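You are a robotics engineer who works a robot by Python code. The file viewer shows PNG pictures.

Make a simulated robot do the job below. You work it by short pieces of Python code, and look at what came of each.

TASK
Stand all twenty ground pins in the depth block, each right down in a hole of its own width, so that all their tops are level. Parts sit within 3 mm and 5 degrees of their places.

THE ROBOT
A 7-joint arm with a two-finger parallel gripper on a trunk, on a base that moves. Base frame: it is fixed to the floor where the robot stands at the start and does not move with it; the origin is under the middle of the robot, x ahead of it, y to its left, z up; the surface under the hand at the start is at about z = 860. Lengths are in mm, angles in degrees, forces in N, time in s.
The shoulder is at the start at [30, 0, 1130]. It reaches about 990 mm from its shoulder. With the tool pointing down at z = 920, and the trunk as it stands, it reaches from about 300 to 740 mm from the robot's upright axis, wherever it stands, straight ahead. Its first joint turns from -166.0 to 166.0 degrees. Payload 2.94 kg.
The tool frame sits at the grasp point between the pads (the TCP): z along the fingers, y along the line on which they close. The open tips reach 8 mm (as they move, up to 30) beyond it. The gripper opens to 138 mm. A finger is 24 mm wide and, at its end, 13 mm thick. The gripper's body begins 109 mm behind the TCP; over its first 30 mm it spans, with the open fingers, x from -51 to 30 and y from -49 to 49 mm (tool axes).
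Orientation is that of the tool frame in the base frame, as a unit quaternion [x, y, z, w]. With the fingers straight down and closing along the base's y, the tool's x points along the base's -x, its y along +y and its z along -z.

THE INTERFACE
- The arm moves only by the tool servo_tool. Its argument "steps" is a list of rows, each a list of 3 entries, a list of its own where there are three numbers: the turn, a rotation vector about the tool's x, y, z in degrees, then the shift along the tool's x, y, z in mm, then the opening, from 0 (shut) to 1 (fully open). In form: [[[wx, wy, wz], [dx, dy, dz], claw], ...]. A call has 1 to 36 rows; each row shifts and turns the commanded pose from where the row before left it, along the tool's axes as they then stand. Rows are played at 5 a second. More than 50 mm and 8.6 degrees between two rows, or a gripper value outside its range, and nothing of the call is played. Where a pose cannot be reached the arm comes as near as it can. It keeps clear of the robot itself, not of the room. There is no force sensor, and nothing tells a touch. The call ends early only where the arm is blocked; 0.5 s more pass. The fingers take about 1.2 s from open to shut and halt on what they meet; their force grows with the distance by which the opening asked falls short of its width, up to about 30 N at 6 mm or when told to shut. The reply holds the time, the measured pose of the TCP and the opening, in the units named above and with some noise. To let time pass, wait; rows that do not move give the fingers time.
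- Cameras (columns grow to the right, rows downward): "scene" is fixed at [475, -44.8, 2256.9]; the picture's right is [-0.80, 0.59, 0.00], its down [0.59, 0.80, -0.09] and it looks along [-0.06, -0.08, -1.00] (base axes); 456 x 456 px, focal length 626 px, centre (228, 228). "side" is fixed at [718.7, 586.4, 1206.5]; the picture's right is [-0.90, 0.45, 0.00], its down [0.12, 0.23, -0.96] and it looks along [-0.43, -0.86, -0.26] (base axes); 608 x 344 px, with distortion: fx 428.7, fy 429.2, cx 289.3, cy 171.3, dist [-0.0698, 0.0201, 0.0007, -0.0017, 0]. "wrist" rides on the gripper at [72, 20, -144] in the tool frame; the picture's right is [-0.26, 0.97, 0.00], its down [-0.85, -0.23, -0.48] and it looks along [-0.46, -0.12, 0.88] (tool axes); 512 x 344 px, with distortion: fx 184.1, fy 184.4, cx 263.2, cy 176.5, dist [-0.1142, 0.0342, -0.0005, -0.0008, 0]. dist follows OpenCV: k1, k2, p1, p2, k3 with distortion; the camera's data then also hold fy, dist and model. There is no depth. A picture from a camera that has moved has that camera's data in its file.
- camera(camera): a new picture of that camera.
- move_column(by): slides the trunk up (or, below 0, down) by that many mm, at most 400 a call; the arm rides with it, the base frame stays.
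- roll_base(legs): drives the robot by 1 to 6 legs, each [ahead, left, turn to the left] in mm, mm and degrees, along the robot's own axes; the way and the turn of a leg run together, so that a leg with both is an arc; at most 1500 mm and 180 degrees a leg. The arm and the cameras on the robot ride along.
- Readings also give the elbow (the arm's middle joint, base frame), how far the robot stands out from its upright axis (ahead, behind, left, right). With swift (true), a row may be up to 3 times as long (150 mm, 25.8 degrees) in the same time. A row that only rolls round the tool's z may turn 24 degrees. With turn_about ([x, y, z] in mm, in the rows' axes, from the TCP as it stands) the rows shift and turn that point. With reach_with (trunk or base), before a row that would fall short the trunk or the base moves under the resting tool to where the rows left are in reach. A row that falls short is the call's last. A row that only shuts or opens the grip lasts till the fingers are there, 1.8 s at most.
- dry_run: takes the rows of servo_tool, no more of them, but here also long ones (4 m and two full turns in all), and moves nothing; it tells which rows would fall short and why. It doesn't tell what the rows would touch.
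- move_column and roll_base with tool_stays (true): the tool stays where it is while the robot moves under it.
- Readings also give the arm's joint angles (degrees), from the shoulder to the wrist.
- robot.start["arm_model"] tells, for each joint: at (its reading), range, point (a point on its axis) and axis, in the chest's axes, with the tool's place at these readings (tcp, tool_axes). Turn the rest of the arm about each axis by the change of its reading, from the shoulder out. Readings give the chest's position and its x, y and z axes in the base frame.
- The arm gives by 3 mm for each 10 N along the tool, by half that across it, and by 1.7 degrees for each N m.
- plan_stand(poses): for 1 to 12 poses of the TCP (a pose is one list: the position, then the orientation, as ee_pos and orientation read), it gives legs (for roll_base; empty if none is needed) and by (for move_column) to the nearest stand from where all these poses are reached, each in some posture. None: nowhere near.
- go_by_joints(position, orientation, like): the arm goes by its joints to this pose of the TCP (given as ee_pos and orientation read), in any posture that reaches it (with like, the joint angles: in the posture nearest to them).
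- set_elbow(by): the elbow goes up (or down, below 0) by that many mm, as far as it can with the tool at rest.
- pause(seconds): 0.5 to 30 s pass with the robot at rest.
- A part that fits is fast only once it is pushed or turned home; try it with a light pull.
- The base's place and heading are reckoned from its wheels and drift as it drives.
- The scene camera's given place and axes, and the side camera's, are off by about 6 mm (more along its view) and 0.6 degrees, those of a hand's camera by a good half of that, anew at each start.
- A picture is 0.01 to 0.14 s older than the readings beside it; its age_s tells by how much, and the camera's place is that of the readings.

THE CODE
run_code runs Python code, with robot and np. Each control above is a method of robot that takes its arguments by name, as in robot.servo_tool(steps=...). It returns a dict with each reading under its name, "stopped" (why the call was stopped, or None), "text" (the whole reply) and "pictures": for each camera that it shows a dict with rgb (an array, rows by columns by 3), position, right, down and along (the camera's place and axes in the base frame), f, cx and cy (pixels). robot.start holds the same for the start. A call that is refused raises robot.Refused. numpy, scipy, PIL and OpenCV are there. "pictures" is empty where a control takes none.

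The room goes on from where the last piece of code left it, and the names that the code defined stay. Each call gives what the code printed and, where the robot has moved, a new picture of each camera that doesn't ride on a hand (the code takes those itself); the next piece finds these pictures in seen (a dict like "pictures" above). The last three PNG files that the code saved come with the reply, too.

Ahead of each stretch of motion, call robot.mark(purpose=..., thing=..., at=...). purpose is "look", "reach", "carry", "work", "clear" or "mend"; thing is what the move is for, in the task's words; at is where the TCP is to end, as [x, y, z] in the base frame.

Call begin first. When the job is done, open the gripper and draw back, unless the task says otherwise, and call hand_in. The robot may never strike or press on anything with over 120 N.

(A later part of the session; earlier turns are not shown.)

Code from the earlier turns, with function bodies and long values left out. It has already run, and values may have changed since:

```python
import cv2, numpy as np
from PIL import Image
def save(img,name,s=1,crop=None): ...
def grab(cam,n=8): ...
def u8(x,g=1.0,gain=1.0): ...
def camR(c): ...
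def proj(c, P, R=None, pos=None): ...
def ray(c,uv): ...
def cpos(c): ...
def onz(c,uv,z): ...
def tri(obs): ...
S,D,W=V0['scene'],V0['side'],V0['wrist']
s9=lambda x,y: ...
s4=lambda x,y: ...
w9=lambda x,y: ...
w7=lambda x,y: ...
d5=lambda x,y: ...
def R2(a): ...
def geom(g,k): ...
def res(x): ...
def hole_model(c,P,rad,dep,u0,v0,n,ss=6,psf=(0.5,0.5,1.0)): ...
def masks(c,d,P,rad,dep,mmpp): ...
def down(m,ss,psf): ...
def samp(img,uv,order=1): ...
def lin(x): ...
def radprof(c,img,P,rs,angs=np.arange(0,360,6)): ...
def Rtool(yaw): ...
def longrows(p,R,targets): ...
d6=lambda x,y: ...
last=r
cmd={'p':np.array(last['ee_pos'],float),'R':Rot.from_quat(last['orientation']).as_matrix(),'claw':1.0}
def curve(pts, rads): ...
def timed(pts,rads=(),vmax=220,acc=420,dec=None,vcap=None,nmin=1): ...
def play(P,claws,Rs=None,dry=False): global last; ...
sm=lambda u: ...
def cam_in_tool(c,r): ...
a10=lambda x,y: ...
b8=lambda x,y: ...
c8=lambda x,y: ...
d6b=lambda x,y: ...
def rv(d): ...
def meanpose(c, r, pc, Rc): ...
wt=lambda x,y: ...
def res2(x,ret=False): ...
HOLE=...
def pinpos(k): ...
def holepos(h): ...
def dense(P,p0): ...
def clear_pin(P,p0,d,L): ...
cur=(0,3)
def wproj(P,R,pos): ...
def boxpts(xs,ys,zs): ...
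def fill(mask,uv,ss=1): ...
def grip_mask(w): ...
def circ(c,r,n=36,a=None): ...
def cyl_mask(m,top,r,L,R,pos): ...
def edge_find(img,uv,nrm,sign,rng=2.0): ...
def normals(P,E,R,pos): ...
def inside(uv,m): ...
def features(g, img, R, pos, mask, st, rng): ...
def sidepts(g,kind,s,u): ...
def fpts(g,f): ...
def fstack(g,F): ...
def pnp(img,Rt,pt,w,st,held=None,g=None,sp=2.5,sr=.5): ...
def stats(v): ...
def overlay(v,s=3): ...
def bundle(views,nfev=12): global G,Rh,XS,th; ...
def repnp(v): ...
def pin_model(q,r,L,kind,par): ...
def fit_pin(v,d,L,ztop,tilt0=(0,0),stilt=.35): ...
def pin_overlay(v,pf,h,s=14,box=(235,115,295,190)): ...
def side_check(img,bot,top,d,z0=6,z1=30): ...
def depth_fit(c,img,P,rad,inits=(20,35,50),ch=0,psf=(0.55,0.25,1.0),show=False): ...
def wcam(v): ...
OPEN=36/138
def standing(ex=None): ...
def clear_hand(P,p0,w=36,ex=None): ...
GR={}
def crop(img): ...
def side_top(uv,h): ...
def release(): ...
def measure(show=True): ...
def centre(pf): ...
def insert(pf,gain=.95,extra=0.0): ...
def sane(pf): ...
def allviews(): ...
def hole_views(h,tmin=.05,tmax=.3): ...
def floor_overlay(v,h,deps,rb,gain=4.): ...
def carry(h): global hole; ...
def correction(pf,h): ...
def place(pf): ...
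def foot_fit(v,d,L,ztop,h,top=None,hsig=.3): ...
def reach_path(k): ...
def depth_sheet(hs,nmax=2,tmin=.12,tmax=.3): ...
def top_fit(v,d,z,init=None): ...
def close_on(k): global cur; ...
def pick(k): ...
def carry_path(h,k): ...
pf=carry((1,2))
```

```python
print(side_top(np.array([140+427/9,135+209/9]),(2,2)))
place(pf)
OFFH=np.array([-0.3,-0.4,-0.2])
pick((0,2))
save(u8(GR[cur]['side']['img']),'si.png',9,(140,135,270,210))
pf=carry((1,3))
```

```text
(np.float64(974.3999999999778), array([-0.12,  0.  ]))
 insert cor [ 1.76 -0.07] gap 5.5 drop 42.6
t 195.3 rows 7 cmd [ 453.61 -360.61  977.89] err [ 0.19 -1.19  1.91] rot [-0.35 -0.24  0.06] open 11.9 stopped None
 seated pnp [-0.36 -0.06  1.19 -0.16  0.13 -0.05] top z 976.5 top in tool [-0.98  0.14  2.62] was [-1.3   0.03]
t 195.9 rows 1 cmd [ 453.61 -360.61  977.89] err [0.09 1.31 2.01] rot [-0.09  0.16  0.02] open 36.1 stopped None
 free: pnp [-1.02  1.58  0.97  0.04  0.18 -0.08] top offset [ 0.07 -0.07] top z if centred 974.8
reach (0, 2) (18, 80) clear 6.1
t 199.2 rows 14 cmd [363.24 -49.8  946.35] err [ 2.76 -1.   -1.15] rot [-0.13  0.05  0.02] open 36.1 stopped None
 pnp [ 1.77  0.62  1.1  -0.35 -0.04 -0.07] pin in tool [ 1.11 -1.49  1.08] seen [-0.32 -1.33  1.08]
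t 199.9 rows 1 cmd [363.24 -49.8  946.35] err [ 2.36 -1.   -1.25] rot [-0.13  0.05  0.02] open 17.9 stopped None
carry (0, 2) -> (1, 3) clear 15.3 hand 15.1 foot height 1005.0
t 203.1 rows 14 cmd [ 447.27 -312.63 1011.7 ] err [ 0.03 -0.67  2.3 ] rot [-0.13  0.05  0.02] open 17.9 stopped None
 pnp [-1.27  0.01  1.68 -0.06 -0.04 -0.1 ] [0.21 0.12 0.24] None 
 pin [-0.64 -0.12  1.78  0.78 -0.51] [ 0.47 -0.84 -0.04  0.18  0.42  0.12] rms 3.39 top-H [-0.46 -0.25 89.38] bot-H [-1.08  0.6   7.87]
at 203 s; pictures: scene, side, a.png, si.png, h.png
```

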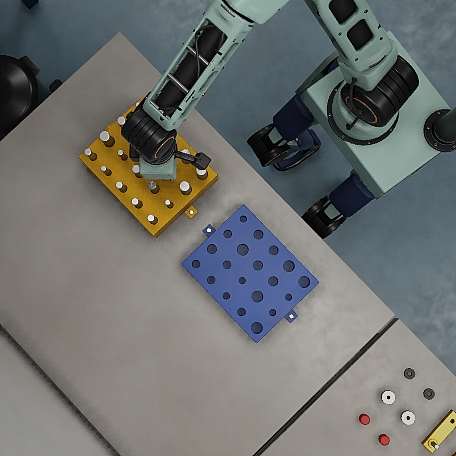

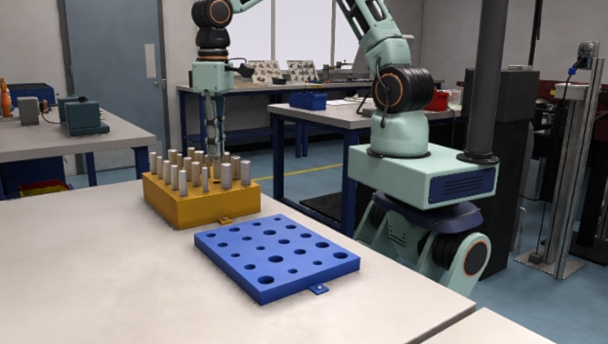

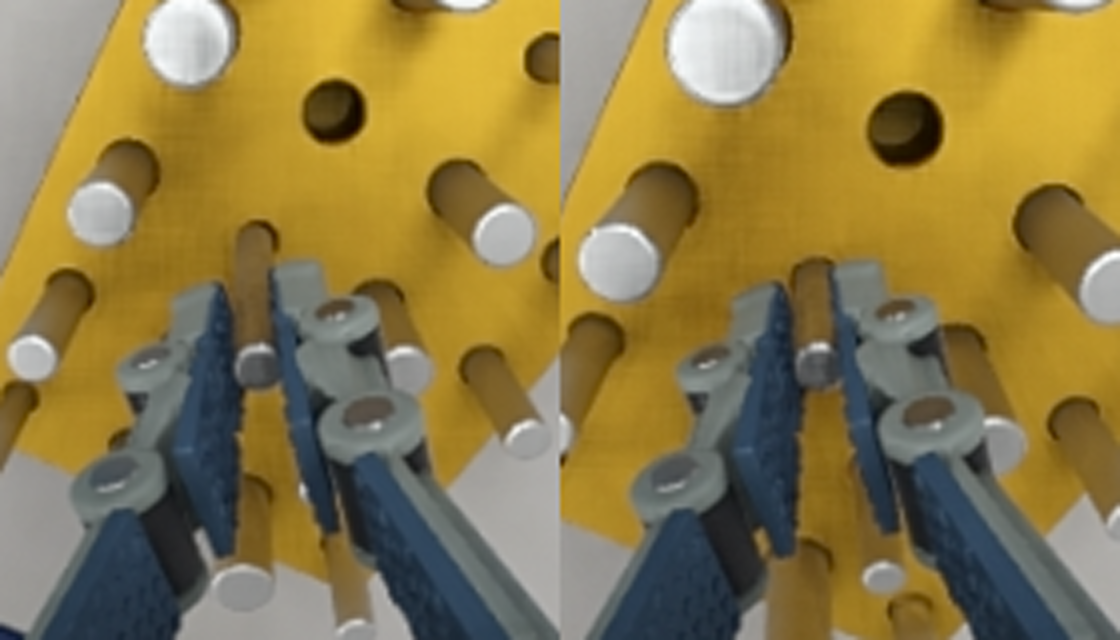

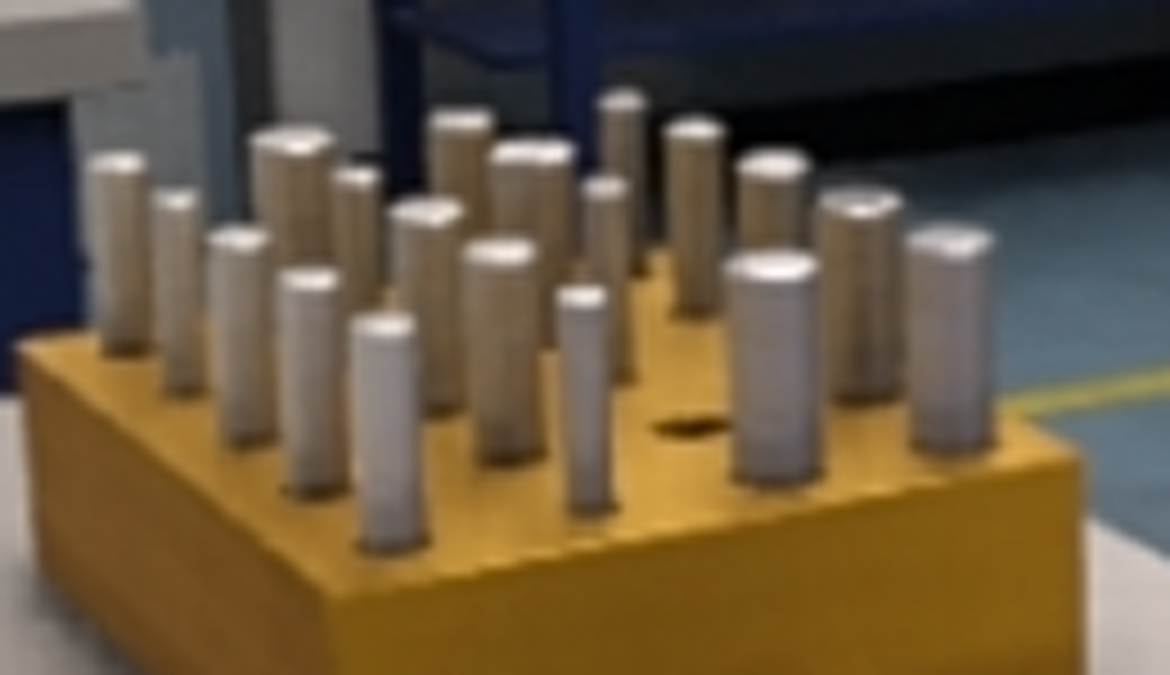

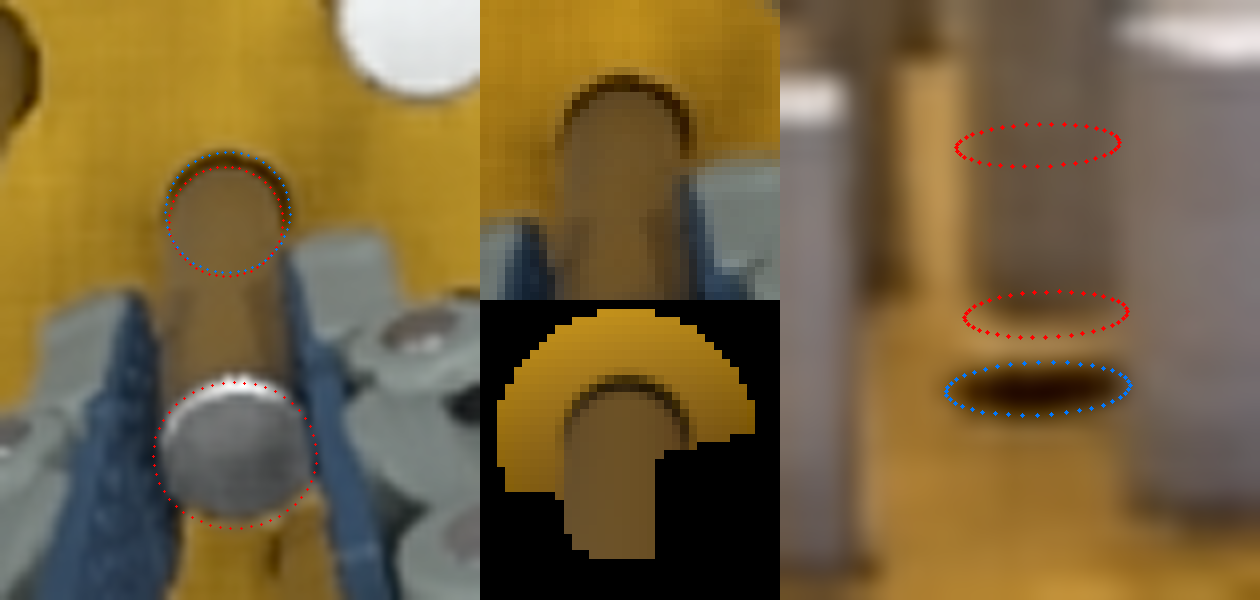

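```python
print(last['elbow'],last['joint angles'])
print(side_top(np.array([140+604/9,135+186/9]),(1,2)))
place(pf)
p=cmd['p'].copy(); end=np.array([420.,-110.,1150.])
P=timed([p,np.r_[p[:2],1075],end],[(55,90)],vmax=220,dec=300)
claws=[OPEN+(1-OPEN)*float(np.clip((q[2]-1030)/100,0,1)) for q in P]
print(clear_hand(P,p)); print(play(P,claws,dry=True)['text'])
robot.mark(purpose='clear',thing='depth block with all twenty ground pins',at=[float(a) for a in end])
r=play(P,claws); print(r['text'])
FIN={c:grab(c,4) for c in('scene','side','wrist')}
def marked(c,img,box,s):
    im=cv2.resize(u8(img[box[1]:box[3],box[0]:box[2]]),None,fx=s,fy=s,interpolation=cv2.INTER_CUBIC)
    for h in HOLE:
        u=proj(c,holepos(h)+[0,0,51.8]); cv2.circle(im,tuple(int(a) for a in (u-box[:2])*s),3,(255,0,0),-1)
    return im
Image.fromarray(marked(D,FIN['side']['img'],(138,138,268,232),10)).save('si.png')
Image.fromarray(marked(S,FIN['scene']['img'],(72,90,222,244),7)).save('sc.png')
save(u8(FIN['wrist']['img']),'w.png',2.5)
```

```text
[127.9, -357.1, 1432.1] [-103.9, -31.5, -108.2, 113.4, -34.2, 60.3, 48.2]
(np.float64(974.199999999978), array([ 0.04, -0.01]))
 insert cor [ 0.94 -0.69] gap 7.9 drop 37.0
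t 204.9 rows 7 cmd [ 447.7  -313.31  974.71] err [ 0.8  -1.09  1.19] rot [-0.35 -0.24  0.02] open 17.9 stopped None
 seated pnp [-0.2  -0.26  1.17 -0.2  -0.06 -0.13] top z 974.1 top in tool [-0.64 -0.14  1.78] was [-0.64 -0.12]
t 205.7 rows 1 cmd [ 447.7  -313.31  974.71] err [ 0.5  -0.99  1.69] rot [-0.06  0.27 -0.09] open 35.9 stopped None
 free: pnp [-0.54 -0.11  1.63  0.05  0.23 -0.1 ] top offset [ 0.44 -0.35] top z if centred 975.7
7.029536633572093
every row is in reach
t 208.3 rows 11 cmd [ 420. -110. 1150.] err [-0.3  1.2 -1.4] rot [-0.24 -0.27 -0.09] open 138.1 stopped None
time: 208.3
ee_pos: [419.7, -108.8, 1148.6]
orientation: [0.318, 0.948, 0.005, 0.005]
opening: 138.1
joint angles: [-100.4, -11.9, -81.0, 107.8, -12.1, 73.8, 59.7]
elbow: [93.4, -239.5, 1483.2]
joints allow a turn about the tool's z of: [120.0, -280.0]
trunk travel left (down, up): [-350.0, 104.0]
robot x, y, heading: [20.6, -175.0, 0.1]
stands out: [461.0, 283.0, 283.0, 283.0]
chest position: [19.5, -177.1, 1129.6]
chest axes: [[1.0, -0.0006, -0.0001], [0.0006, 1.0, 0.0], [0.0001, 0.0, 1.0]]
at 208 s; pictures: scene, side, si.png, sc.png, w.png
```

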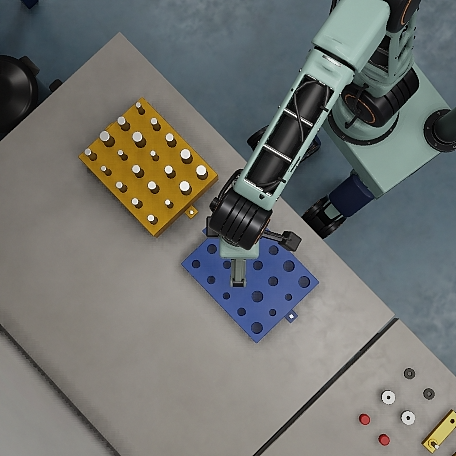

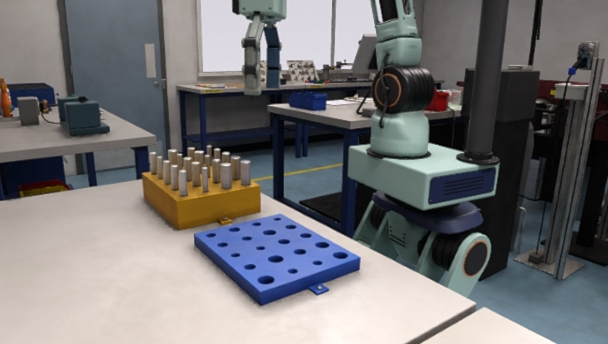

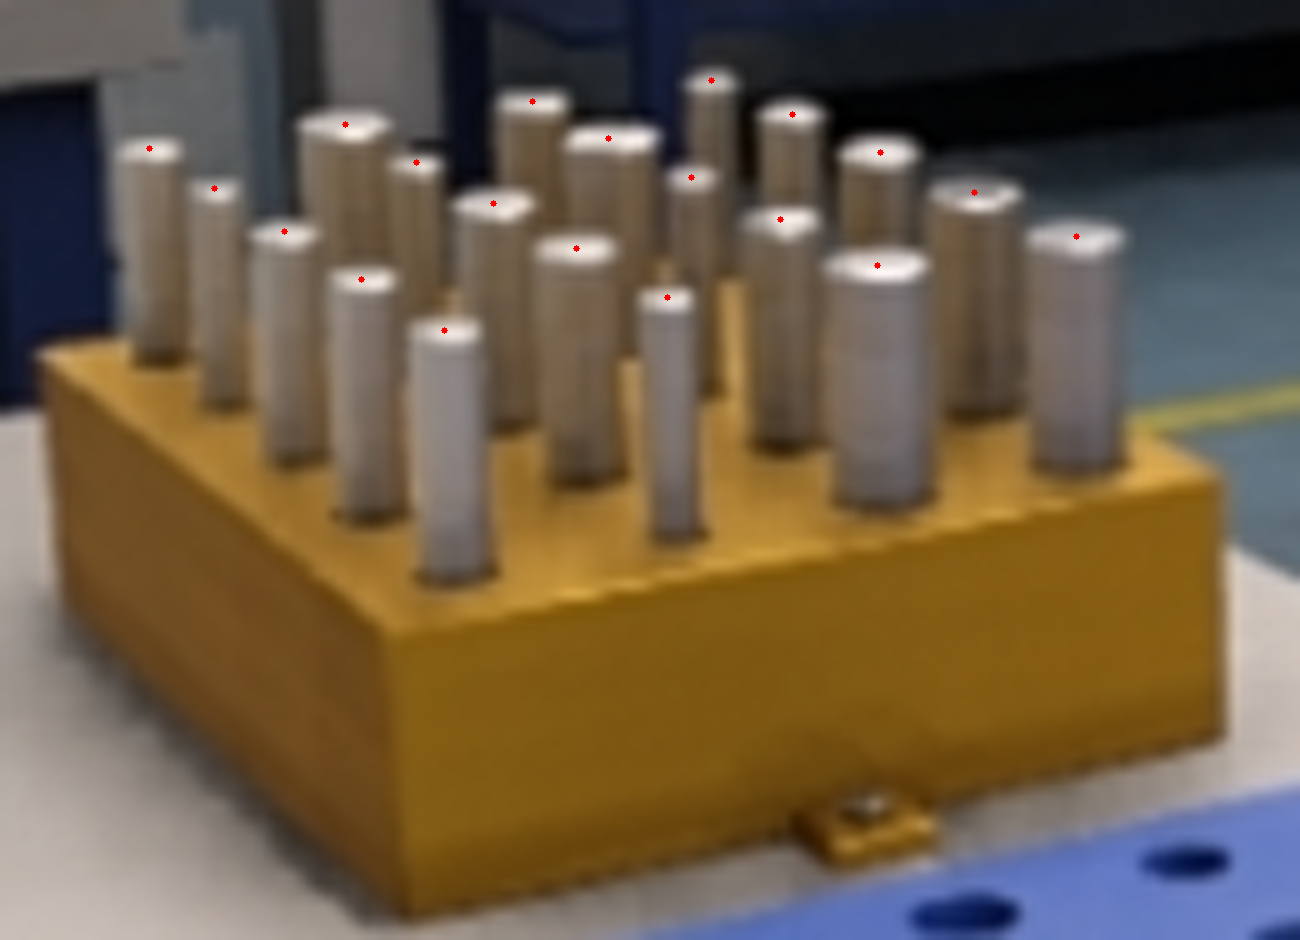

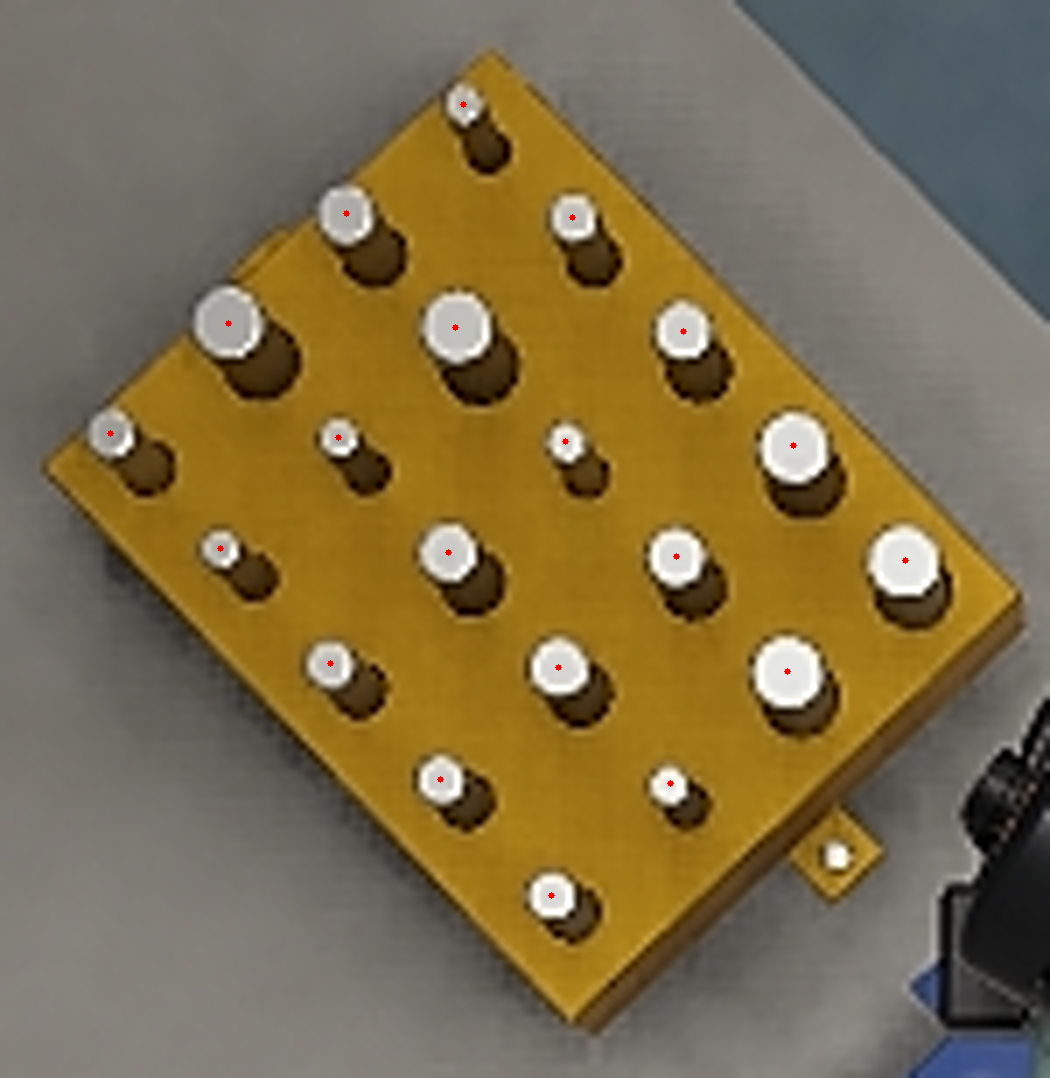

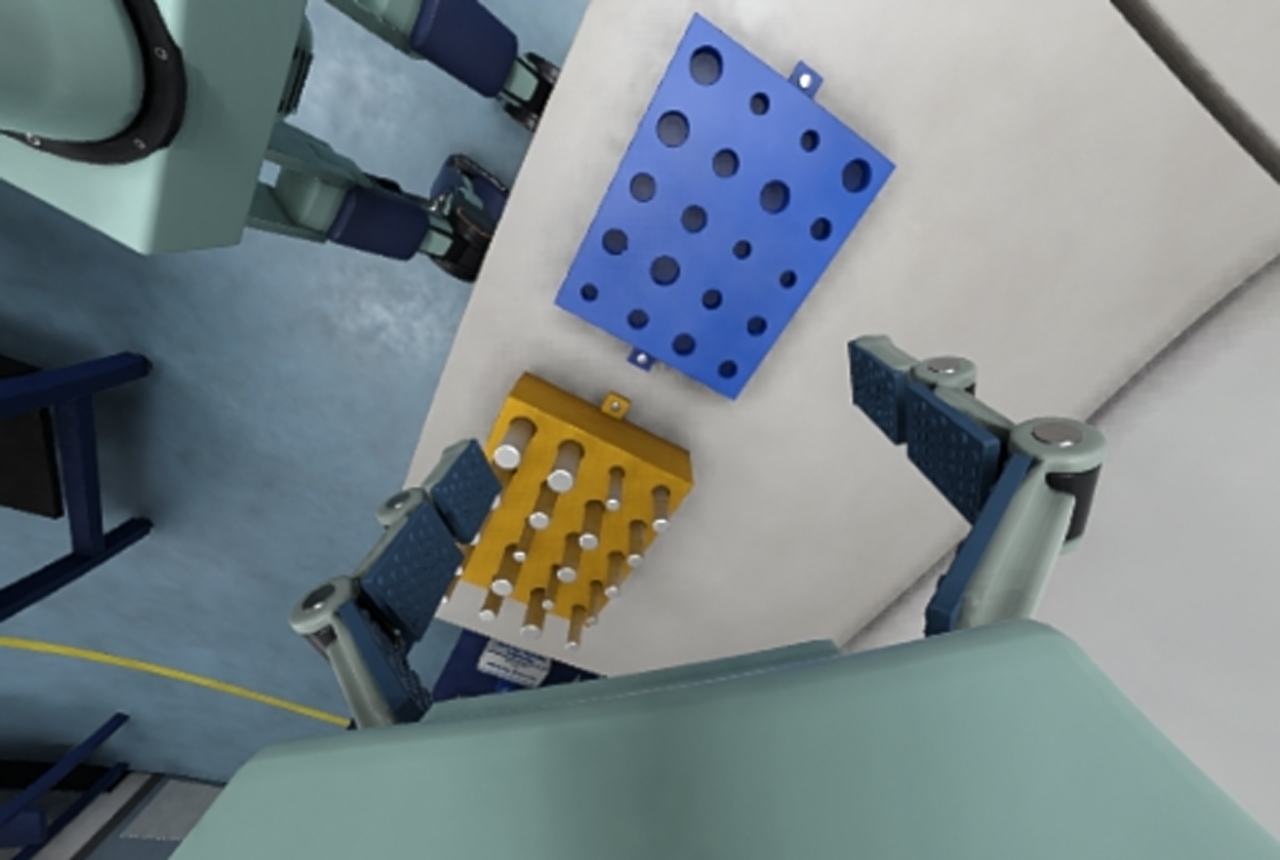

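Request:
hand_in()

```text
Handed in.
```

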